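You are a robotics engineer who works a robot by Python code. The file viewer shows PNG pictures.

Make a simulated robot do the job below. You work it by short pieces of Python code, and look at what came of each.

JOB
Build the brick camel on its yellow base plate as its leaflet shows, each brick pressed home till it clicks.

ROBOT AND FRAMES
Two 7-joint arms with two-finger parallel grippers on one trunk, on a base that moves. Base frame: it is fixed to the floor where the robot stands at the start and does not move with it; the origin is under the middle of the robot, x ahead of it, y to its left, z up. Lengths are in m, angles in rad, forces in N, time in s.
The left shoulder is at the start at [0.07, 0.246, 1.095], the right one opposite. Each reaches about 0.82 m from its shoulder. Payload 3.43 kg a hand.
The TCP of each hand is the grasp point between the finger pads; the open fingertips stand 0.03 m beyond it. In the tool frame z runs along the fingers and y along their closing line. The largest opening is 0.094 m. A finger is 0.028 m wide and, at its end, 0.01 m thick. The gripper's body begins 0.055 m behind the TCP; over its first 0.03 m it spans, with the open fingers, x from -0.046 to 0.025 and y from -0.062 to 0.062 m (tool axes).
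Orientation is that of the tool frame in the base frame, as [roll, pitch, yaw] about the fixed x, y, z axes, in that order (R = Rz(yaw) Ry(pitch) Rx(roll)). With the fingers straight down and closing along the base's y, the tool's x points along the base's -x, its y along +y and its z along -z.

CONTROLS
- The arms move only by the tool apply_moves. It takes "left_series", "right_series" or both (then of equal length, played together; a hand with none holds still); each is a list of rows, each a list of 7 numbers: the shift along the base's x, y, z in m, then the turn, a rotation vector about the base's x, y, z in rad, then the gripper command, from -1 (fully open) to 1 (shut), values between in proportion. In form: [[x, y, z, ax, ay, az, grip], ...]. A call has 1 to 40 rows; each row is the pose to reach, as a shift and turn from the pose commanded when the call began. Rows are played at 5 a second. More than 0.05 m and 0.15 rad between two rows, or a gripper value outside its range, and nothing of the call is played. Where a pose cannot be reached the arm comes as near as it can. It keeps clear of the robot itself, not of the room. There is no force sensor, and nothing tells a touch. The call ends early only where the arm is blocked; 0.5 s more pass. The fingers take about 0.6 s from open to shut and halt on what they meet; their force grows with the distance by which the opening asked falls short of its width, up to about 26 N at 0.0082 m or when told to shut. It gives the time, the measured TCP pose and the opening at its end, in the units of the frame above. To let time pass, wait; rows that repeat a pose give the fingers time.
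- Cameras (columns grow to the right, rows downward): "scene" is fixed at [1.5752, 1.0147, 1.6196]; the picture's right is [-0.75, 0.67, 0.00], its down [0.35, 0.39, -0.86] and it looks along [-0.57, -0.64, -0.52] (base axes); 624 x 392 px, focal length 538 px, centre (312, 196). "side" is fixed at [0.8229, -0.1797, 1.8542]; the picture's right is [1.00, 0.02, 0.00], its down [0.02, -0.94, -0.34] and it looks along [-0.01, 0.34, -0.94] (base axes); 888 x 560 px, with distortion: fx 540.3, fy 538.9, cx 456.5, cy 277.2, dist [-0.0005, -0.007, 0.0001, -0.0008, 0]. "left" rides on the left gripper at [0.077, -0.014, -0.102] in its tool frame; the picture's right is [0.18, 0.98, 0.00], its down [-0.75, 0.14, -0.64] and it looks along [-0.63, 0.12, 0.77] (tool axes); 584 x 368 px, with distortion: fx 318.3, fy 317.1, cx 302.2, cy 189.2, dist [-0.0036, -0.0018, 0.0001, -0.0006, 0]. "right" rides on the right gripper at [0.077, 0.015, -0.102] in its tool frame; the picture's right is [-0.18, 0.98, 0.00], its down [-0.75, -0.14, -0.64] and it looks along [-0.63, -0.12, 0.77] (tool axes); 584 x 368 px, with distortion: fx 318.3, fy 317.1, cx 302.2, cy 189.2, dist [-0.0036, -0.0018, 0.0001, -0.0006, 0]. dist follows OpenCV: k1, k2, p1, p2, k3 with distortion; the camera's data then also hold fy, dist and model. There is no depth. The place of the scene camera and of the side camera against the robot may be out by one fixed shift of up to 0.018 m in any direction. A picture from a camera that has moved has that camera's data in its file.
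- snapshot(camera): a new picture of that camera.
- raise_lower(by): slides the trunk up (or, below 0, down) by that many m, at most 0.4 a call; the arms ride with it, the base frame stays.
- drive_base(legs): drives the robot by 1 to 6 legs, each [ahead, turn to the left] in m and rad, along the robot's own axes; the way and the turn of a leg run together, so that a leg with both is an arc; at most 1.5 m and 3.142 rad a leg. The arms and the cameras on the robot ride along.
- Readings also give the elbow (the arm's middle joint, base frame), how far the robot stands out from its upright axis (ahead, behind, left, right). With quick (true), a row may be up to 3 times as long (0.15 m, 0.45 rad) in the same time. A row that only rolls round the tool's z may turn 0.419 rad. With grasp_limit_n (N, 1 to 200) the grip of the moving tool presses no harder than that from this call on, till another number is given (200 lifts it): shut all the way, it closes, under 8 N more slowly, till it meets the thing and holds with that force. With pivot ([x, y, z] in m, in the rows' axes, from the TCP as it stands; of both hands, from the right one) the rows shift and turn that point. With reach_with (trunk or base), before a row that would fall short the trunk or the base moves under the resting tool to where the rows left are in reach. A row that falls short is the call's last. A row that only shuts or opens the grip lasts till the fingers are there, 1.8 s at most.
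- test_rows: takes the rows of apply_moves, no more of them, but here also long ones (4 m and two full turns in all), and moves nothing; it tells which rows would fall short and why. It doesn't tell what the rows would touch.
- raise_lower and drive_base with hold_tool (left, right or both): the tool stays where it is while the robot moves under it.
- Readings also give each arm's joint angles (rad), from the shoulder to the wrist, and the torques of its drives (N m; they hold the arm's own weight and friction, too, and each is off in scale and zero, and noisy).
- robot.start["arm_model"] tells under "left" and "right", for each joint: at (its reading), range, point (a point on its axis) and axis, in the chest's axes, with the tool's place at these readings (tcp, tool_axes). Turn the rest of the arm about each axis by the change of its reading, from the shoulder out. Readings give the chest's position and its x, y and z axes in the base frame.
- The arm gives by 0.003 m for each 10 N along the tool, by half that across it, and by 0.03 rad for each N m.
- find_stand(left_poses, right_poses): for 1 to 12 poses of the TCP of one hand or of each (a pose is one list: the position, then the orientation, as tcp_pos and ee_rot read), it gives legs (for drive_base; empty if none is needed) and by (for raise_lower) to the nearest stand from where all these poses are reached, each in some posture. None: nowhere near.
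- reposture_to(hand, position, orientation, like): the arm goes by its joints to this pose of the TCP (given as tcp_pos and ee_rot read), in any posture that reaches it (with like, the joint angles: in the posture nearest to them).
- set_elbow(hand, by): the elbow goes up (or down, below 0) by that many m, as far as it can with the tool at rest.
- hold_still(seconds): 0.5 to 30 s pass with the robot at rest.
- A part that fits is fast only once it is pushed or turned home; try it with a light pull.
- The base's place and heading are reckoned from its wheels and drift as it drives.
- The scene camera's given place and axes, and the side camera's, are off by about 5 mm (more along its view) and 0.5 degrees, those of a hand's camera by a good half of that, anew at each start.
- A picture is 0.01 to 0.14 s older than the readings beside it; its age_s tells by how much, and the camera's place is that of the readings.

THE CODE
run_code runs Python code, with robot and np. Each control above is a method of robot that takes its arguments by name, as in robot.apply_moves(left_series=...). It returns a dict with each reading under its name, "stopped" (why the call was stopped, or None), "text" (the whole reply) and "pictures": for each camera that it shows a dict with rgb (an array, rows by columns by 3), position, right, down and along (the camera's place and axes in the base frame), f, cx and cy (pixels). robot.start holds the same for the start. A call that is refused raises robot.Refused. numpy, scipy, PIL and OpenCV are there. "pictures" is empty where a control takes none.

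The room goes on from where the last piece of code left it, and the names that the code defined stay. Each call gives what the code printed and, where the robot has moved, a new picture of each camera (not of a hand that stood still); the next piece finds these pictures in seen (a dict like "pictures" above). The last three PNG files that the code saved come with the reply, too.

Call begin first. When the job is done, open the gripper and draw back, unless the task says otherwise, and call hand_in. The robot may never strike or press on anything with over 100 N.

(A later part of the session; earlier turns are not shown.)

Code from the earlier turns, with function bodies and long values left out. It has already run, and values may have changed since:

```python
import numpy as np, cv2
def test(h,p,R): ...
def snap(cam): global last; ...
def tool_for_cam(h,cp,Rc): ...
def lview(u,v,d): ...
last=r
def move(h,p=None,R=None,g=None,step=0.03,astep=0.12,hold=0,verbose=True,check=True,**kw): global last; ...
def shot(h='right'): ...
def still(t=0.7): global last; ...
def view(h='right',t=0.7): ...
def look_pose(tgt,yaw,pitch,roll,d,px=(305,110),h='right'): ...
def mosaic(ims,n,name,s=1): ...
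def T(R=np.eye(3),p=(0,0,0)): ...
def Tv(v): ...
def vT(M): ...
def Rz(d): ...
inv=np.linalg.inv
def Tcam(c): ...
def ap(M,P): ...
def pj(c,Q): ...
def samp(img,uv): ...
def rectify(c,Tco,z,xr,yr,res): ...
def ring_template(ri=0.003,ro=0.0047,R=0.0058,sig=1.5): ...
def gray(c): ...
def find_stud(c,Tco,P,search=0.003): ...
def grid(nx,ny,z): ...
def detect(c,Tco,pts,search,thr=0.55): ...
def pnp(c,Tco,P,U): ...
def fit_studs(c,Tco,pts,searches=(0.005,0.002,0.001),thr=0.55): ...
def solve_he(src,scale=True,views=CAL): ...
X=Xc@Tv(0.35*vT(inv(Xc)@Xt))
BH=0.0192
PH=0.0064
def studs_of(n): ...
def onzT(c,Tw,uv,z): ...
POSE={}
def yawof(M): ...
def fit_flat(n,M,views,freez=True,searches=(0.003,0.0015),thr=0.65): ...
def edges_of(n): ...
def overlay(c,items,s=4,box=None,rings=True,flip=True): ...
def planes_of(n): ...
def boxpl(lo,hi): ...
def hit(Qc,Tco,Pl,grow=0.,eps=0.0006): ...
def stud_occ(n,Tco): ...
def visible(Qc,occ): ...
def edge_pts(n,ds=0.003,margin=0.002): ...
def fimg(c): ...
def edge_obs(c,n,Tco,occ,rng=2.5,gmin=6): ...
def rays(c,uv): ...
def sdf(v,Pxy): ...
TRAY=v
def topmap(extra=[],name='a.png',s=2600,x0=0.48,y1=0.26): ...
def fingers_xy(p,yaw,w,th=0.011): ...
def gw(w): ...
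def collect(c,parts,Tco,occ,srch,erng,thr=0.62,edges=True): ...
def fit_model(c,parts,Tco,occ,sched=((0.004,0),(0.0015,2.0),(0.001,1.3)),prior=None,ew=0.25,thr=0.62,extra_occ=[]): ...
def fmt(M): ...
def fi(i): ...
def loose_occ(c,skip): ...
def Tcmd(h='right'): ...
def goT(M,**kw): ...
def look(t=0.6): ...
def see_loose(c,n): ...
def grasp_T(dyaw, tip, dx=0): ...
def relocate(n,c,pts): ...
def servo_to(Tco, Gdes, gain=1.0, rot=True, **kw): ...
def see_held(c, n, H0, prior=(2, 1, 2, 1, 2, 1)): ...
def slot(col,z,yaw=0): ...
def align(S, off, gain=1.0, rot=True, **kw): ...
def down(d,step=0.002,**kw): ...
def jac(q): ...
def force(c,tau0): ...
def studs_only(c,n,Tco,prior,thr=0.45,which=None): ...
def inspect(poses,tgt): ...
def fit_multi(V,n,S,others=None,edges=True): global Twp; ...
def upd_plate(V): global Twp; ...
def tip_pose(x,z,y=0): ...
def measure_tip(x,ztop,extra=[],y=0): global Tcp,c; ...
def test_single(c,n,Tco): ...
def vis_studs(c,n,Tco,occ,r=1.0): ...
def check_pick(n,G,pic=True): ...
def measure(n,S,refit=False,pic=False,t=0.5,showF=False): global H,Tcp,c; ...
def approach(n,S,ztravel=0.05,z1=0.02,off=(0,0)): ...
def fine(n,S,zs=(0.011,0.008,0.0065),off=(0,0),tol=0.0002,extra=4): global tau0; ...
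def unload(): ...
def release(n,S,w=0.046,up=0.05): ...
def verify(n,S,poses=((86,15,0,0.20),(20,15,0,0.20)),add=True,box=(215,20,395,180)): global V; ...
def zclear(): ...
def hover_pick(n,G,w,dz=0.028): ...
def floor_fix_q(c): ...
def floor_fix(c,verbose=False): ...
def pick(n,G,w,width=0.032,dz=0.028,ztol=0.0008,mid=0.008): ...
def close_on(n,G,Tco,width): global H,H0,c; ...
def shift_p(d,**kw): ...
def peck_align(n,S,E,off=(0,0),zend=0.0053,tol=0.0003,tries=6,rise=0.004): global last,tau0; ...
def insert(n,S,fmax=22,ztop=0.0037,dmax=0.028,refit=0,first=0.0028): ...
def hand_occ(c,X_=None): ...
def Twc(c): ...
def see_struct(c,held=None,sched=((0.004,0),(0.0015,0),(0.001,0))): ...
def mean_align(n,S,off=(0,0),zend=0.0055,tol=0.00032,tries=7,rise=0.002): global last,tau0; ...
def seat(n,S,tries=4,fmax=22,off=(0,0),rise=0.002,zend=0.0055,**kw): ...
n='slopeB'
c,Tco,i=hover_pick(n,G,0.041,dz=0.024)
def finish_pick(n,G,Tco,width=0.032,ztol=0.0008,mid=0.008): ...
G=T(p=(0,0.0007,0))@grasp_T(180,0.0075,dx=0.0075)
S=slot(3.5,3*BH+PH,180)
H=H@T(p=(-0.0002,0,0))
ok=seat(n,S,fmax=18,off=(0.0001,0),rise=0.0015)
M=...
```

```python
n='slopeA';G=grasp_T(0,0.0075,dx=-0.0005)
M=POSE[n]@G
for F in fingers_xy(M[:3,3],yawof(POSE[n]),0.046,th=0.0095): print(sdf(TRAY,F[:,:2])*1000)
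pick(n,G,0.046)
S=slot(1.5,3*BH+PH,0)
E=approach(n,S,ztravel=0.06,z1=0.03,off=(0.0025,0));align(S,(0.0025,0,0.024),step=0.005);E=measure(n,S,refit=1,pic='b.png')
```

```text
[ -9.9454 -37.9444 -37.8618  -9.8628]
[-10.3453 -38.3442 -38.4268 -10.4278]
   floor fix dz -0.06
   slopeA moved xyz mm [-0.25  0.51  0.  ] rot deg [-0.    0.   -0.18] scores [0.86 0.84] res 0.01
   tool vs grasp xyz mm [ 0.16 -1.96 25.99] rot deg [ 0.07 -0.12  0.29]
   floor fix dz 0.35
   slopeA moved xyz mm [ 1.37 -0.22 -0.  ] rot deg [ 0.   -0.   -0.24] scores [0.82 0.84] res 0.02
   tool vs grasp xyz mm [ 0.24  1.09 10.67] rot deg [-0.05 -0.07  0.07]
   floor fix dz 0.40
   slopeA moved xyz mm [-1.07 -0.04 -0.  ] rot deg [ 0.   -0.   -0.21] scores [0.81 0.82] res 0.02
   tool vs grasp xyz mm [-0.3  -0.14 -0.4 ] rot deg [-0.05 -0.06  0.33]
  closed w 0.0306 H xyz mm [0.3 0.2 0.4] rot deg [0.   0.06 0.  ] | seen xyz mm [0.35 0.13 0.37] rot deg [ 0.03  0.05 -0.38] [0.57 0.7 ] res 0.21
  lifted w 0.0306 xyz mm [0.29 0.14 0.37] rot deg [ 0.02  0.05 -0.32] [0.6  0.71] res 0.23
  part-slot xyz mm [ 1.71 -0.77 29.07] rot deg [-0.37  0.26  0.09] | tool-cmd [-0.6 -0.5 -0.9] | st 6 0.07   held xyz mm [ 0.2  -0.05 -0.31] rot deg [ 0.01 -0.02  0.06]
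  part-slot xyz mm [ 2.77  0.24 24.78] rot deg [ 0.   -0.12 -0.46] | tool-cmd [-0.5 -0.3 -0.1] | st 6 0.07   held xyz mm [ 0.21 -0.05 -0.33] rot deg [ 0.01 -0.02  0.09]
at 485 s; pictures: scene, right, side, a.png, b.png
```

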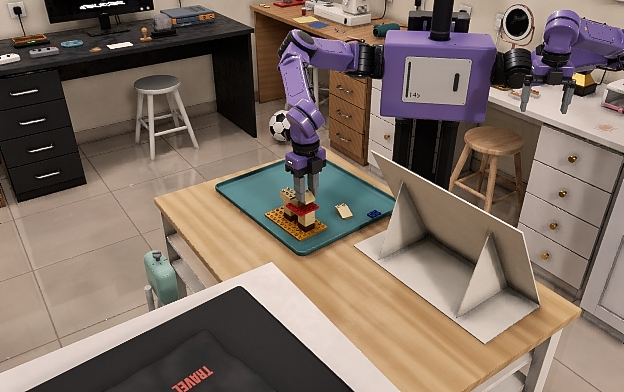

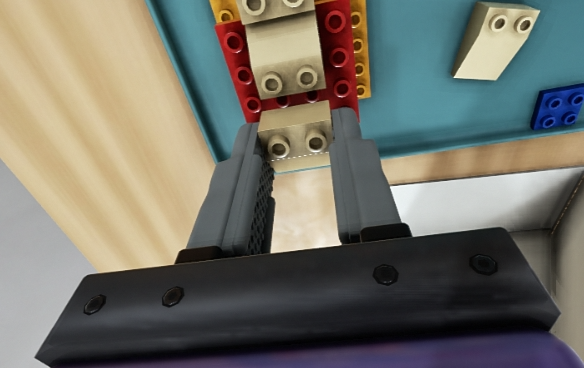

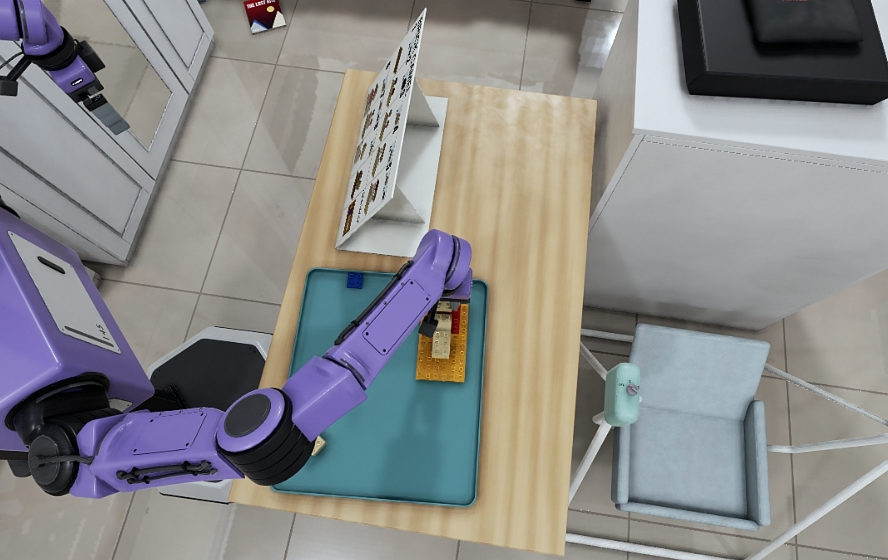

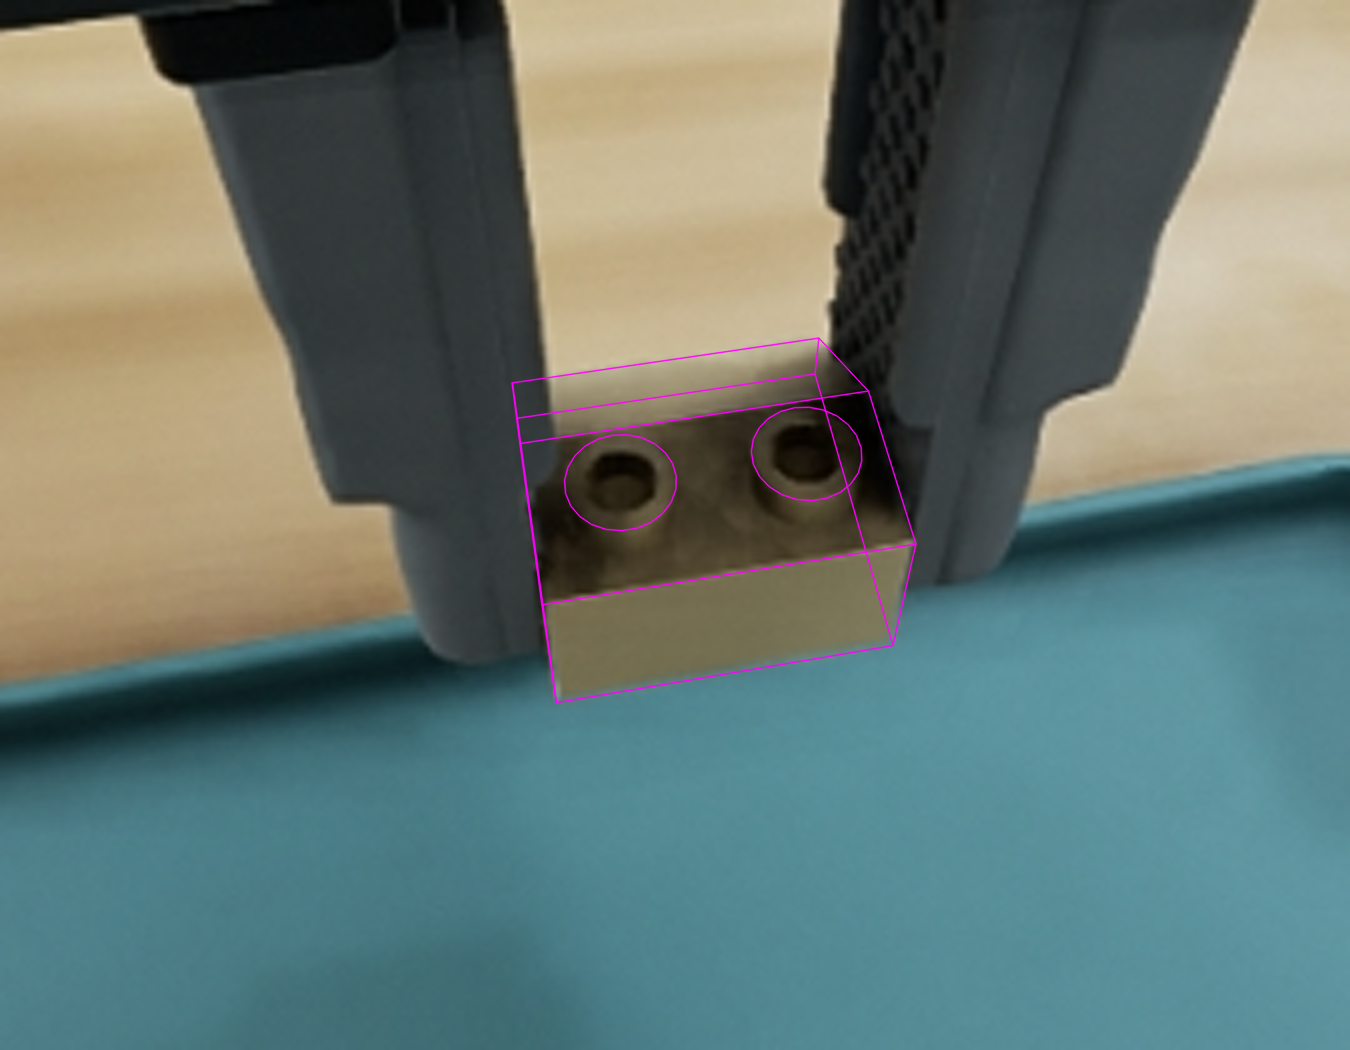

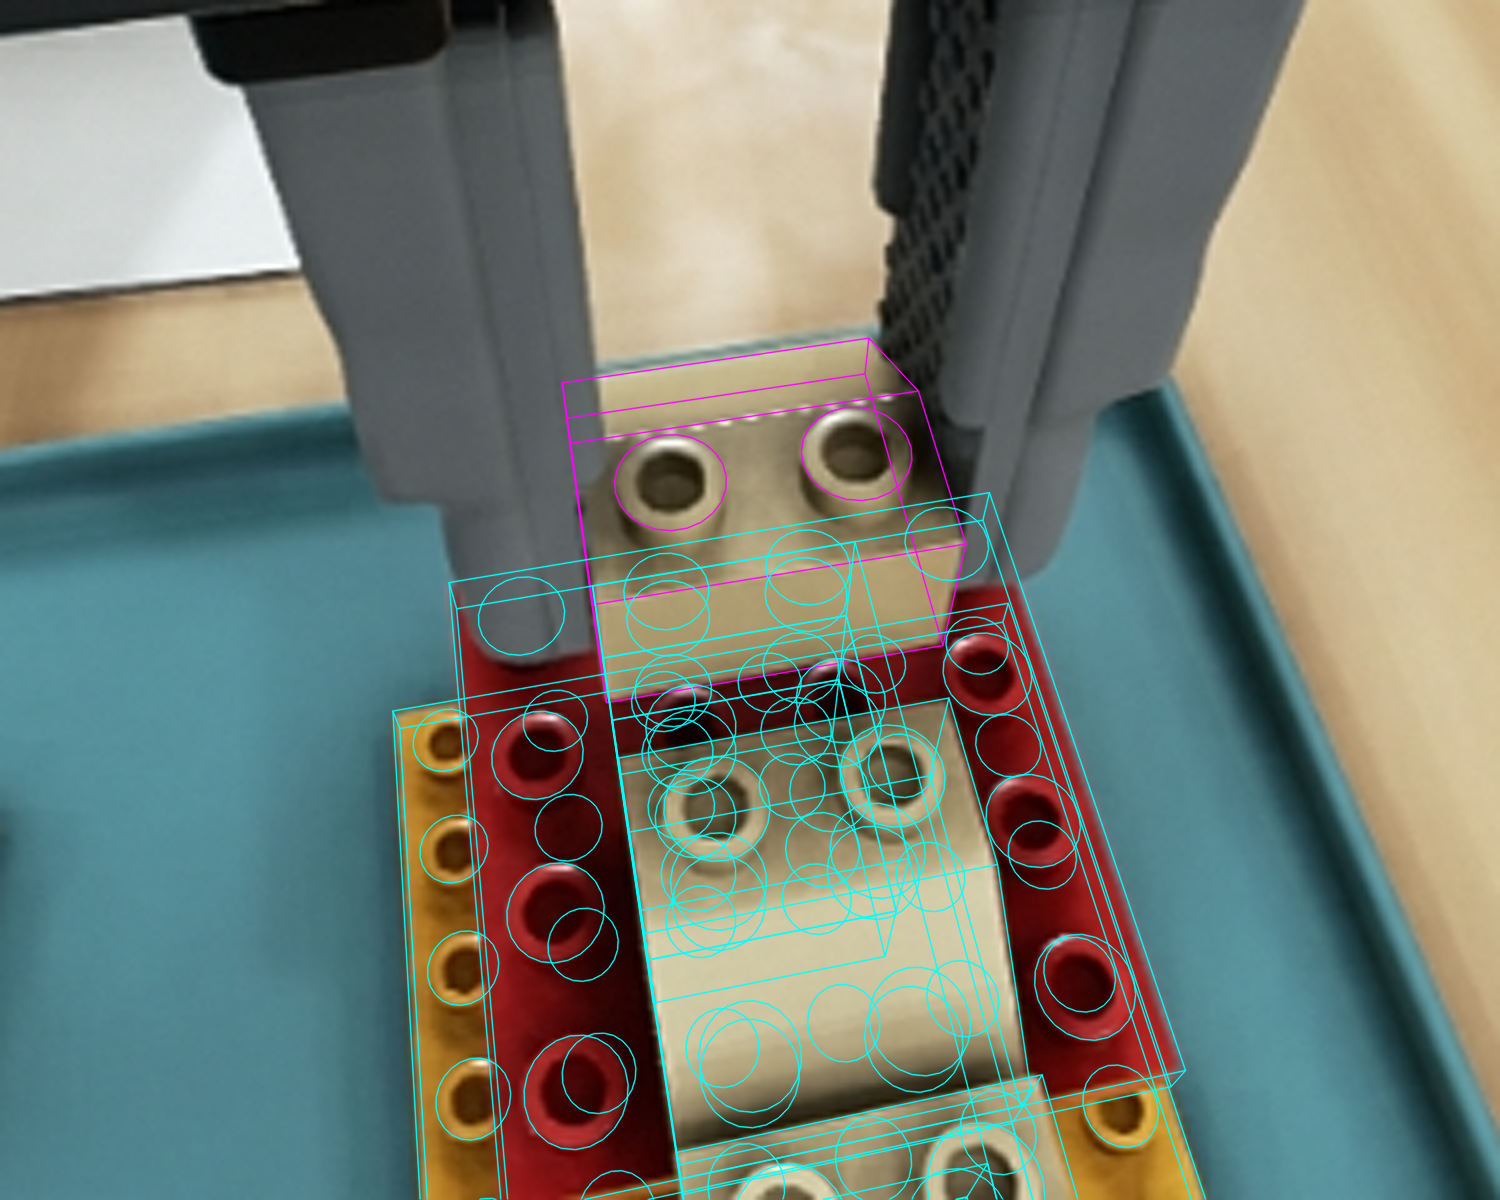

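```python
align(S,(0.002,0,0.014),step=0.003,gain=1.0);E=measure(n,S)
align(S,(0.0012,0,0.0075),rot=False,step=0.002);E=measure(n,S)
ok=seat(n,S,fmax=18,off=(0.00015,0),rise=0.0015);print(ok)
E=measure(n,S,refit=1)
if ok:
    release(n,S,w=0.044);M=verify(n,S,poses=((86,15,0,0.21),(5,25,0,0.22)),box=(190,10,380,190))
```

```text
part-slot xyz mm [ 2.42  1.08 12.54] rot deg [ 0.2  -0.43  0.89] | tool-cmd [-0.3  0.6 -1.6] | st 3 0.08  
  part-slot xyz mm [0.95 0.03 7.91] rot deg [ 0.28 -0.4   0.44] | tool-cmd [-0.8  0.4 -1.2] | st 2 0.01  
  part-slot xyz mm [1.05 0.   7.84] rot deg [ 0.28 -0.4   0.37] | tool-cmd [-0.7  0.3 -1.3] | st 2 0.01  
  part-slot xyz mm [ 0.39 -0.02  6.14] rot deg [ 0.24 -0.42  0.2 ] | tool-cmd [-0.5  0.4 -0.6] | st 2 0.01  
  part-slot xyz mm [0.33 0.01 4.2 ] rot deg [ 0.28 -0.43  0.39] | tool-cmd [-0.5  0.4  0.2] | st 2 0.00 F [ 0.2  0.1 -0.2] 
  part-slot xyz mm [0.5  0.07 2.8 ] rot deg [ 0.08 -0.45  0.17] | tool-cmd [-0.4  0.6  0.8] | st 2 0.00 F [ 0.5 -0.3  2.3] 
  part-slot xyz mm [0.57 0.07 2.4 ] rot deg [-0.01 -0.49  0.14] | tool-cmd [-0.3  0.6  2.4] | st 2 0.00 F [ 0.6 -0.8  5.7] 
  part-slot xyz mm [0.13 0.11 3.08] rot deg [-0.04 -0.8   0.17] | tool-cmd [-1.   0.7  6.1] | st 4 0.08 F [ 0.2 -0.1 10.5] 
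  part-slot xyz mm [0.12 0.18 0.37] rot deg [-0.05 -0.67  0.17] | tool-cmd [-0.9  0.8  6.4] | st 4 0.09 F [ 1.4 -1.4 10.9] 
  part-slot xyz mm [0.13 0.16 0.34] rot deg [-0.16 -0.67  0.17] | tool-cmd [-0.9  0.8  9.4] | st 4 0.08 F [ 3.4 -0.7 16.7] 
  part-slot xyz mm [0.14 0.11 0.3 ] rot deg [-0.19 -0.6   0.13] | tool-cmd [-0.8  0.8 12.3] | st 4 0.09 F [ 2.3 -2.5 20.5] 
True
  part-slot xyz mm [0.14 0.11 0.3 ] rot deg [-0.19 -0.58  0.13] | tool-cmd [-0.8  0.8 12.3] | st 4 0.08   held xyz mm [ 0.24 -0.07 -0.3 ] rot deg [ 0.02 -0.02  0.04]
slopeA vs slot xyz mm [-0.22 -0.06  0.06] rot deg [-0.04 -0.08  0.23] studs [2, 2]
plate [0.7996 0.069  0.7905] 86.68562509075001
at 507 s; pictures: scene, right, side, a.png
```

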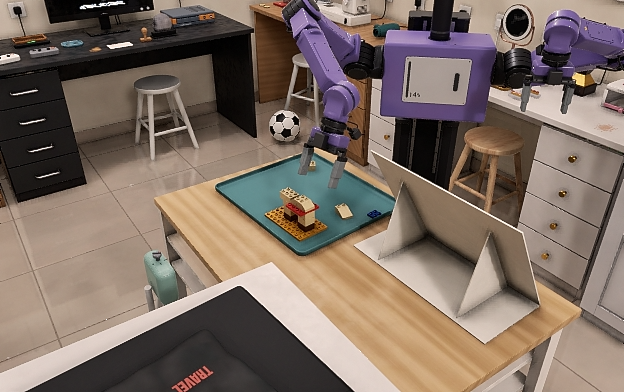

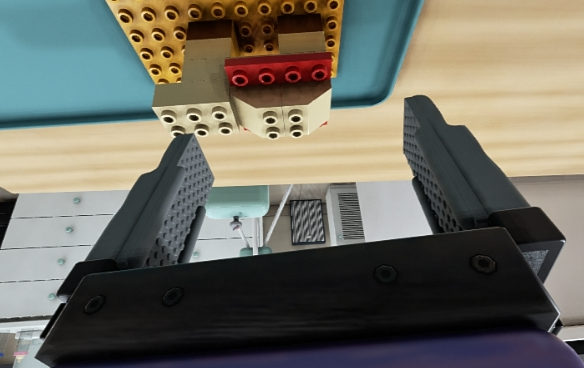

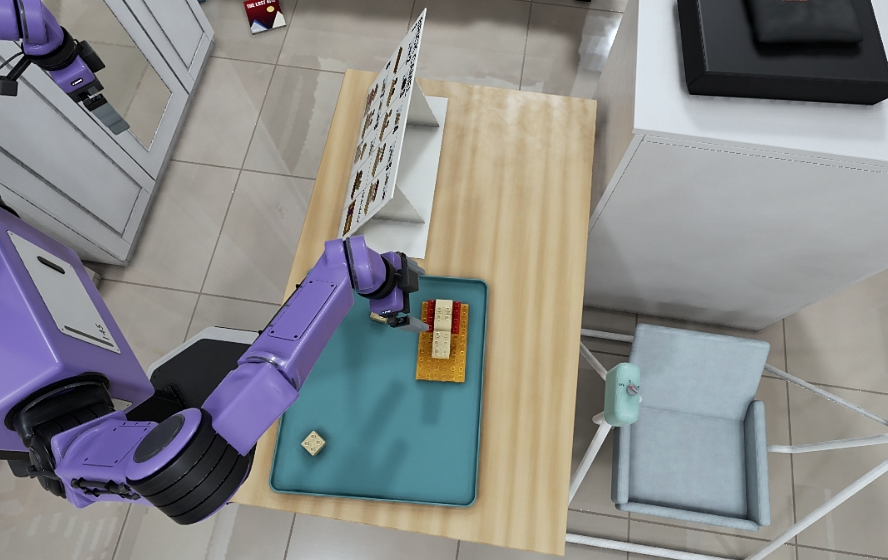

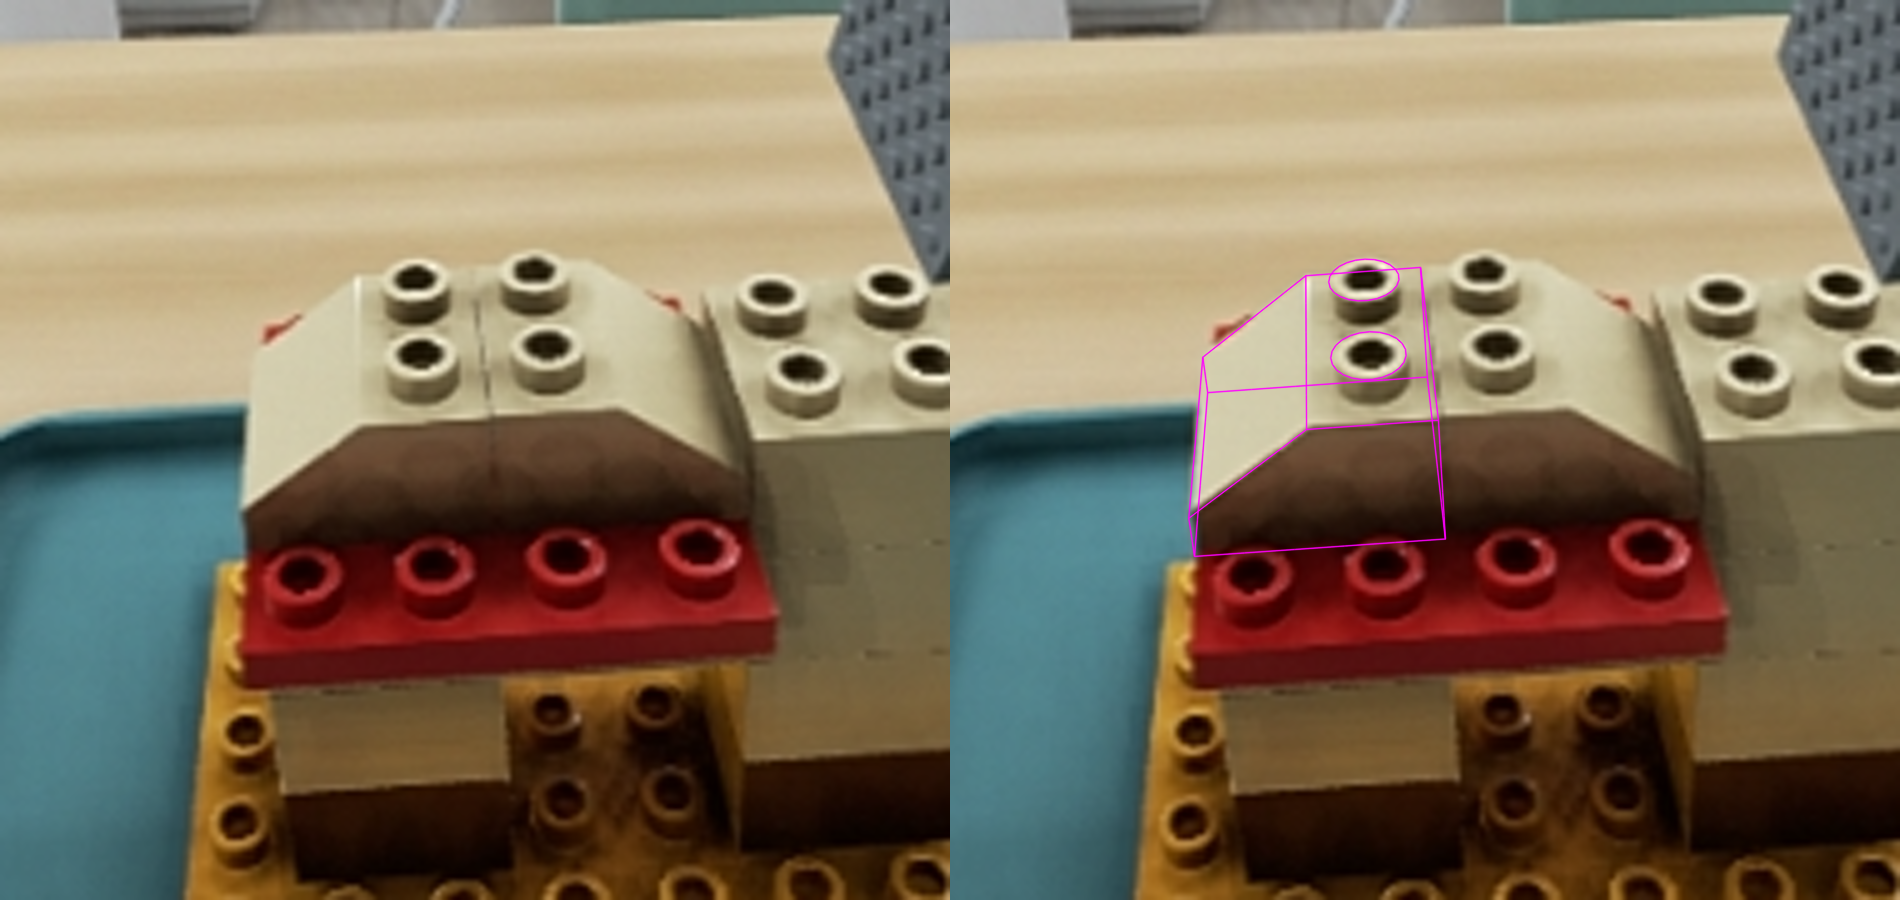

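```python
n='blue';G=grasp_T(0,0.0003,dx=-0.0035)
M=POSE[n]@G
for F in fingers_xy(M[:3,3],yawof(POSE[n]),0.046,th=0.0095): print(sdf(TRAY,F[:,:2])*1000)
c,Tco,i=hover_pick(n,G,0.046,dz=0.025)
```

```text
[-10.4507 -38.4426 -38.6719 -10.6801]
[ -9.3404 -37.3322 -37.1029  -9.1111]
   floor fix dz 0.21
   blue moved xyz mm [-0.66 -0.19 -0.01] rot deg [-0.    0.    0.04] scores [0.93 0.94 0.83 0.75] res 0.09
   tool vs grasp xyz mm [ 0.15 -1.1  26.4 ] rot deg [-0.13 -0.11 -0.21]
at 512 s; pictures: scene, right, side, a.png
```

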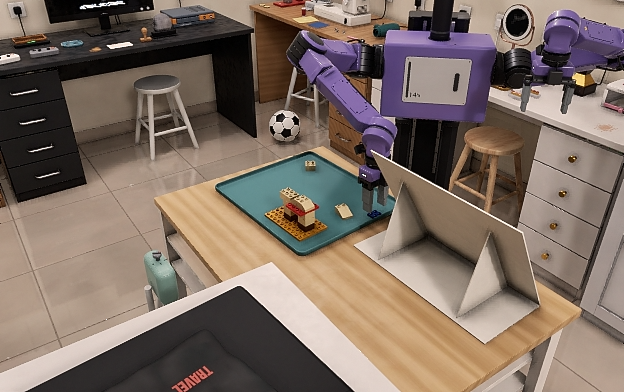

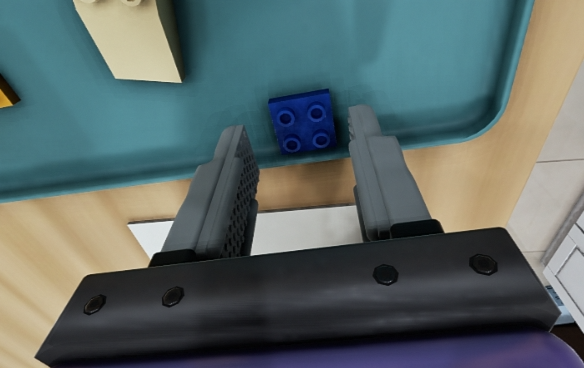

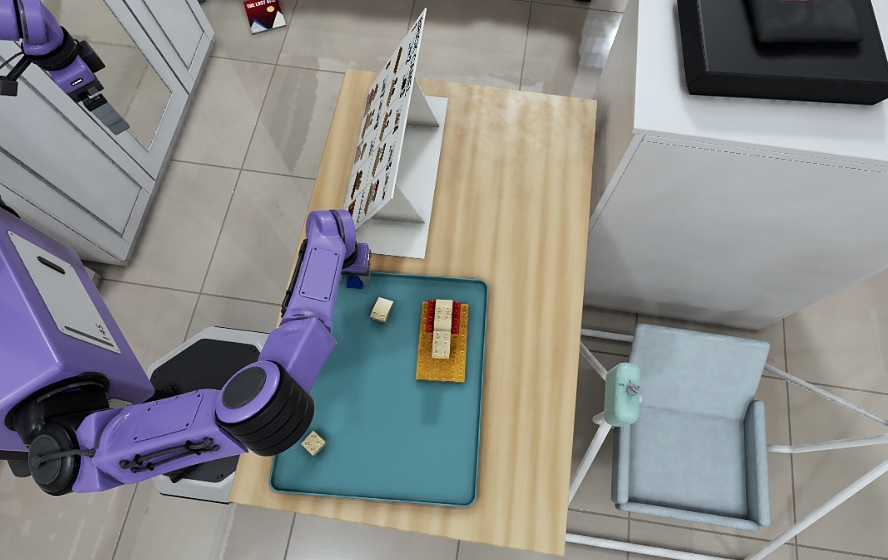

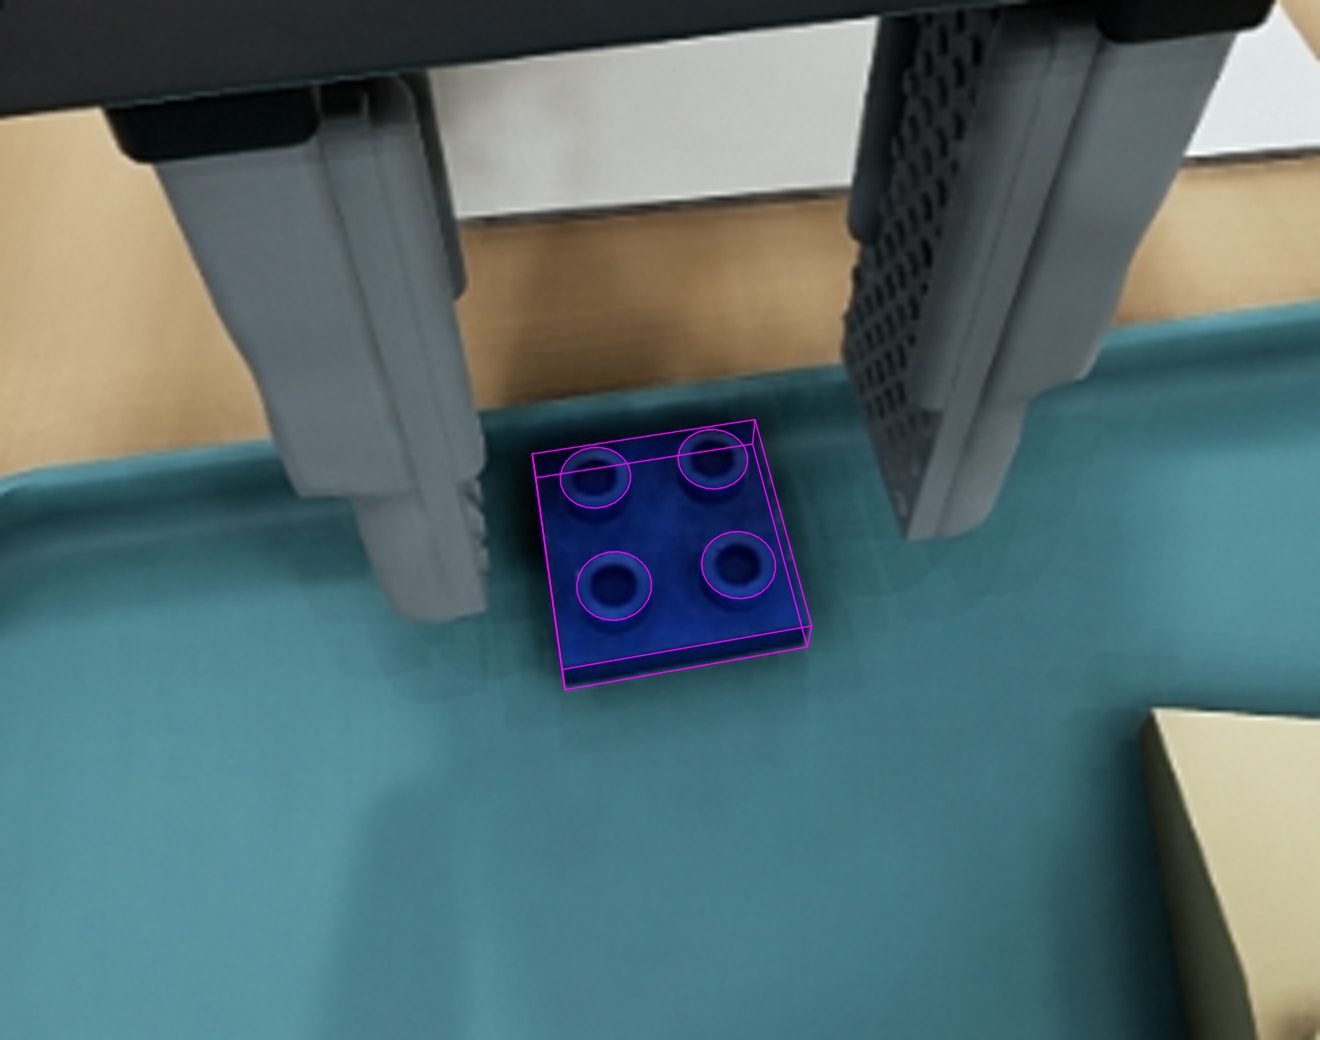

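```python
G=grasp_T(0,0.0005,dx=-0.0035)
finish_pick(n,G,Tco,ztol=0.0006,mid=0.006)
S=slot(2.5,4*BH+PH,0)
E=approach(n,S,ztravel=0.05,z1=0.02);align(S,(0,0,0.011),step=0.005);E=measure(n,S,refit=1,pic='b.png')
```

```text
floor fix dz 0.24
   blue moved xyz mm [ 1.32  0.93 -0.01] rot deg [0.   0.   0.01] scores [0.87 0.91 0.76 0.75] res 0.05
   tool vs grasp xyz mm [-1.56  0.56  5.55] rot deg [ 0.02 -0.14  0.19]
   floor fix dz 0.58
   blue moved xyz mm [-1.54 -0.82 -0.02] rot deg [0.   0.   0.03] scores [0.83 0.91 0.79 0.64] res 0.11
   tool vs grasp xyz mm [ 0.58  0.89 -0.52] rot deg [ 0.01 -0.12  0.23]
  closed w 0.0312 H xyz mm [-0.58  0.2   0.53] rot deg [0.   0.12 0.  ] | seen xyz mm [-0.75  0.14  0.46] rot deg [0.   0.11 0.1 ] [0.56 0.58 0.7  0.53] res 0.26
  lifted w 0.0312 xyz mm [-0.66  0.27  0.51] rot deg [ 0.03  0.07 -0.25] [0.59 0.75 0.62] res 0.12
  part-slot xyz mm [-1.44 -0.44 19.32] rot deg [-0.13  0.06 -0.16] | tool-cmd [-1.4 -0.4 -0.7] | st 8 0.05   held xyz mm [ 0.11  0.03 -0.  ] rot deg [ 0.   -0.36  0.03]
  part-slot xyz mm [-0.04 -0.45 11.42] rot deg [-0.13  0.07 -0.12] | tool-cmd [-1.4 -0.8 -0.3] | st 8 0.05   held xyz mm [0.1  0.03 0.  ] rot deg [ 0.01 -0.35  0.04]
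at 525 s; pictures: scene, right, side, a.png, b.png
```

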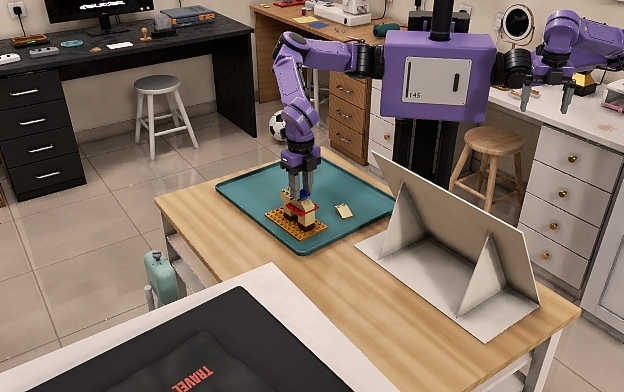

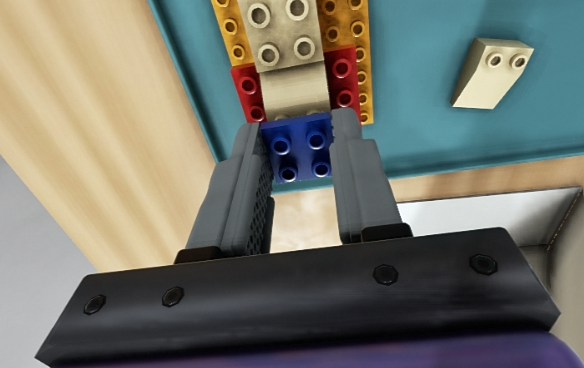

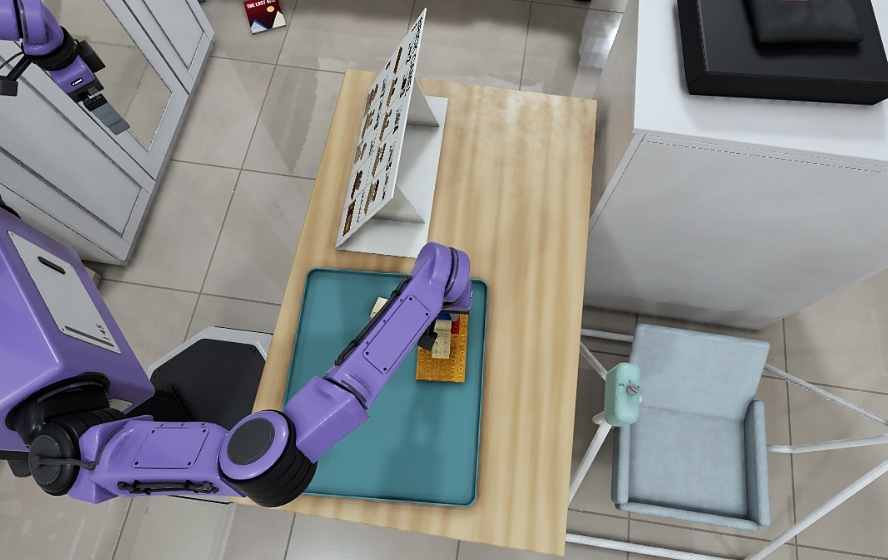

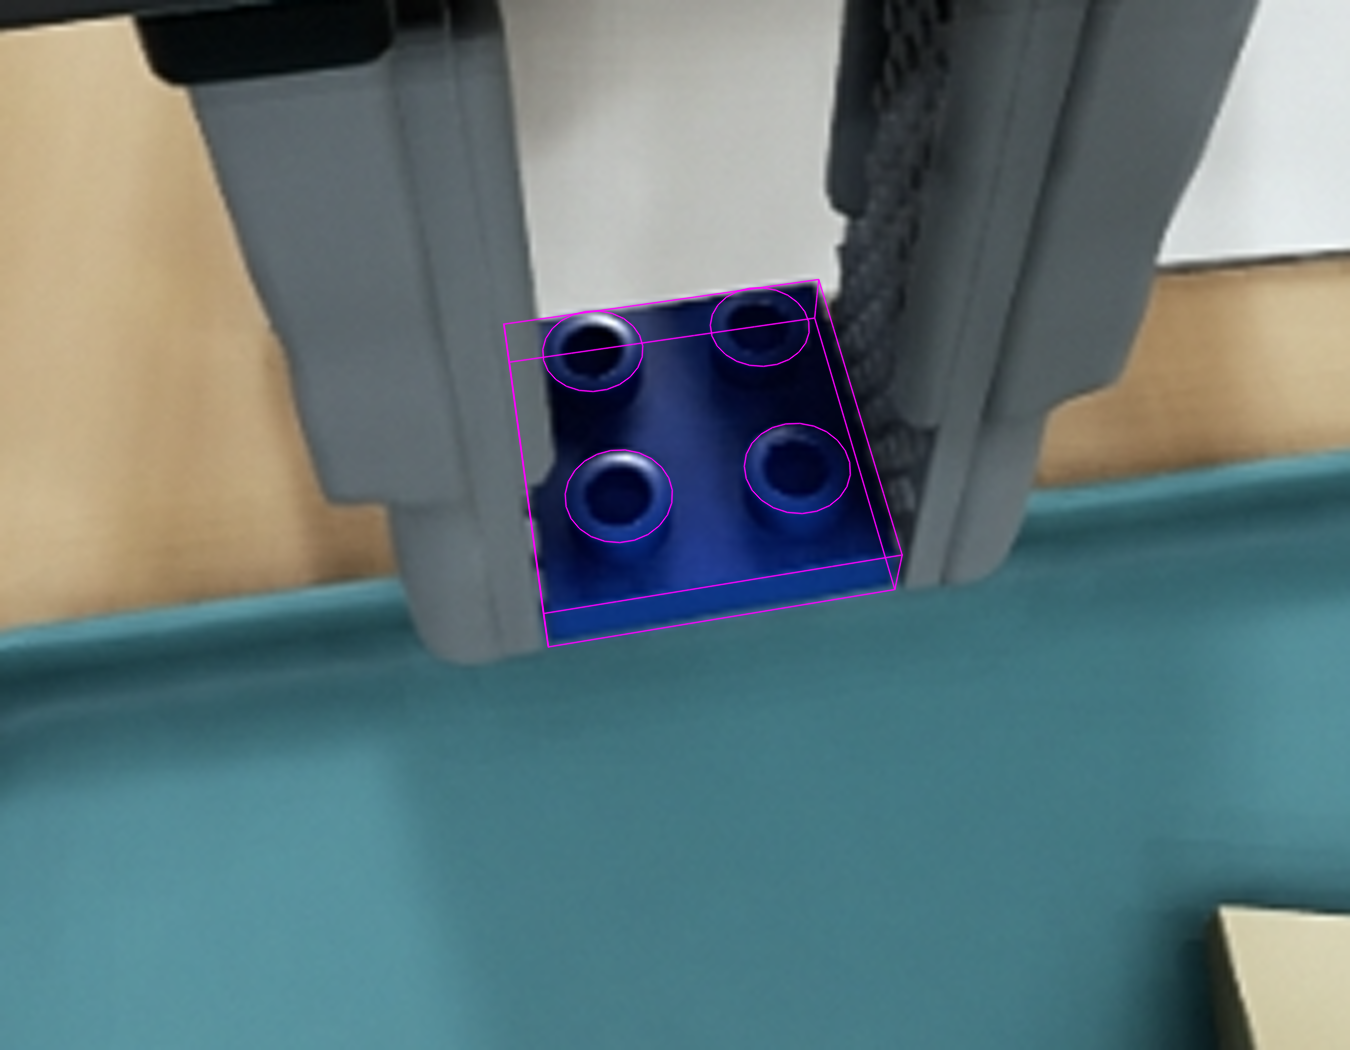

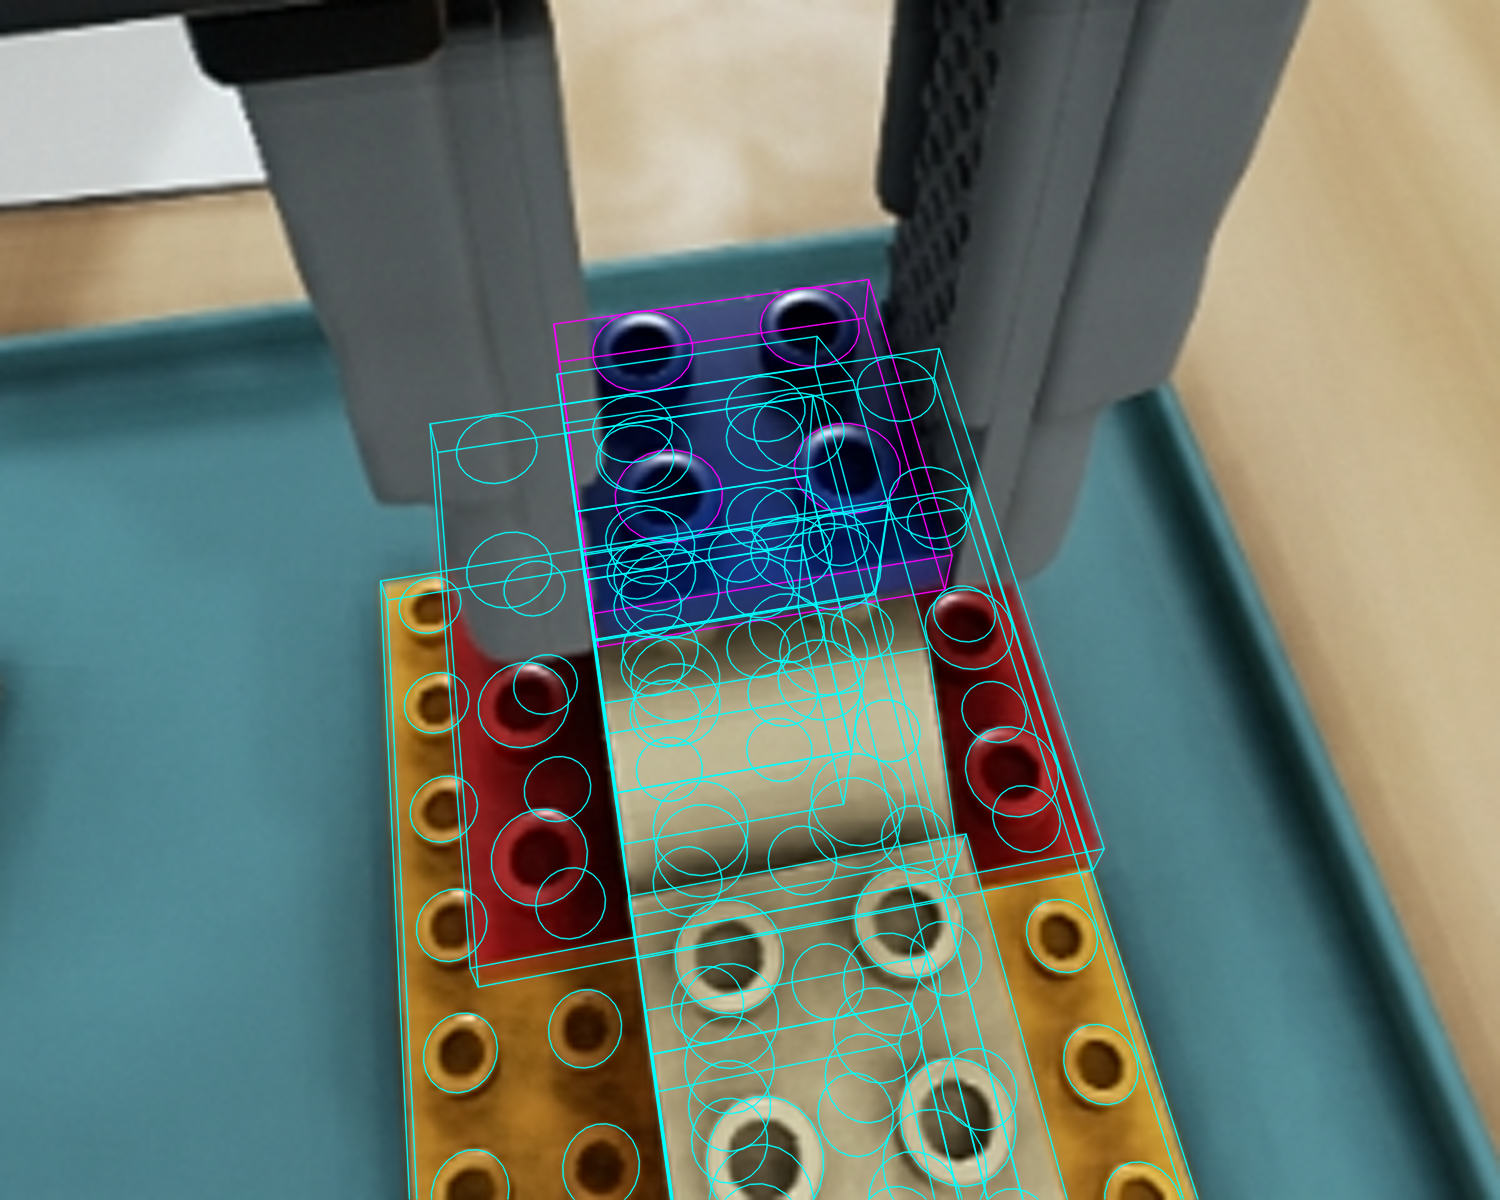

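```python
ok=seat(n,S,fmax=18);print(ok)
E=measure(n,S,refit=1)
if ok:
    release(n,S,w=0.046);M=verify(n,S,poses=((86,15,0,0.21),(5,25,0,0.22)),box=(200,10,390,190))
```

```text
part-slot xyz mm [-0.07 -0.49 11.48] rot deg [-0.15  0.06 -0.13] | tool-cmd [-1.5 -0.8 -0.2] | st 8 0.05  
  part-slot xyz mm [-0.13  0.38  4.94] rot deg [-0.11  0.06 -0.18] | tool-cmd [-1.6 -0.4 -0.8] | st 6 0.04  
  part-slot xyz mm [-0.56  0.72  6.33] rot deg [-0.11  0.04 -0.17] | tool-cmd [-2.1  0.1  0.4] | st 8 0.07  
  part-slot xyz mm [-0.37  0.6   5.85] rot deg [-0.13  0.04 -0.17] | tool-cmd [-2.1  0.2  0.2] | st 8 0.05  
  part-slot xyz mm [-0.87 -0.19  5.73] rot deg [-0.13  0.03 -0.14] | tool-cmd [-2.7 -0.4  0.1] | st 8 0.03  
  part-slot xyz mm [ 0.79 -0.15  5.45] rot deg [-0.13  0.03 -0.16] | tool-cmd [-1.2 -0.4 -0.1] | st 6 0.03  
  part-slot xyz mm [0.12 0.21 5.79] rot deg [-0.11  0.05 -0.17] | tool-cmd [-1.8  0.   0.2] | st 6 0.06  
  part-slot xyz mm [-0.16 -0.14  3.72] rot deg [-0.13  0.02 -0.19] | tool-cmd [-2.1 -0.3  1. ] | st 7 0.03 F [ 0.1 -0.4  1. ] 
  part-slot xyz mm [-0.1  -0.12  3.17] rot deg [-0.21 -0.02 -0.14] | tool-cmd [-2.1 -0.3  2.4] | st 7 0.04 F [ 0.3 -0.6  4. ] 
  part-slot xyz mm [-0.11 -0.07  2.83] rot deg [-0.35 -0.16 -0.14] | tool-cmd [-2.1 -0.1  4.1] | st 7 0.05 F [2.2 1.  7. ] 
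  part-slot xyz mm [-0.12 -0.11  2.46] rot deg [-0.35 -0.21 -0.13] | tool-cmd [-2.2 -0.2  6.7] | st 7 0.05 F [-1.1 -1.3 11.5] 
  part-slot xyz mm [-0.07 -0.14 -0.04] rot deg [-0.32 -0.12 -0.16] | tool-cmd [-2.1 -0.2  7.2] | st 7 0.03 F [ 0.5 -2.8 14.1] 
  part-slot xyz mm [-0.07 -0.06 -0.09] rot deg [-0.22 -0.17 -0.11] | tool-cmd [-2.1 -0.2 10.2] | st 7 0.02 F [ 2.8 -0.5 18.1] 
True
  part-slot xyz mm [-0.08 -0.04 -0.08] rot deg [-0.2  -0.17 -0.1 ] | tool-cmd [-2.1 -0.2 10.2] | st 7 0.02   held xyz mm [0.09 0.01 0.01] rot deg [-0.   -0.3   0.02]
blue vs slot xyz mm [-0.14 -0.22 -0.01] rot deg [-0.15 -0.23 -0.16] studs [4, 4]
plate [0.799  0.0708 0.7905] 86.79758555242593
at 550 s; pictures: scene, right, side, a.png
```

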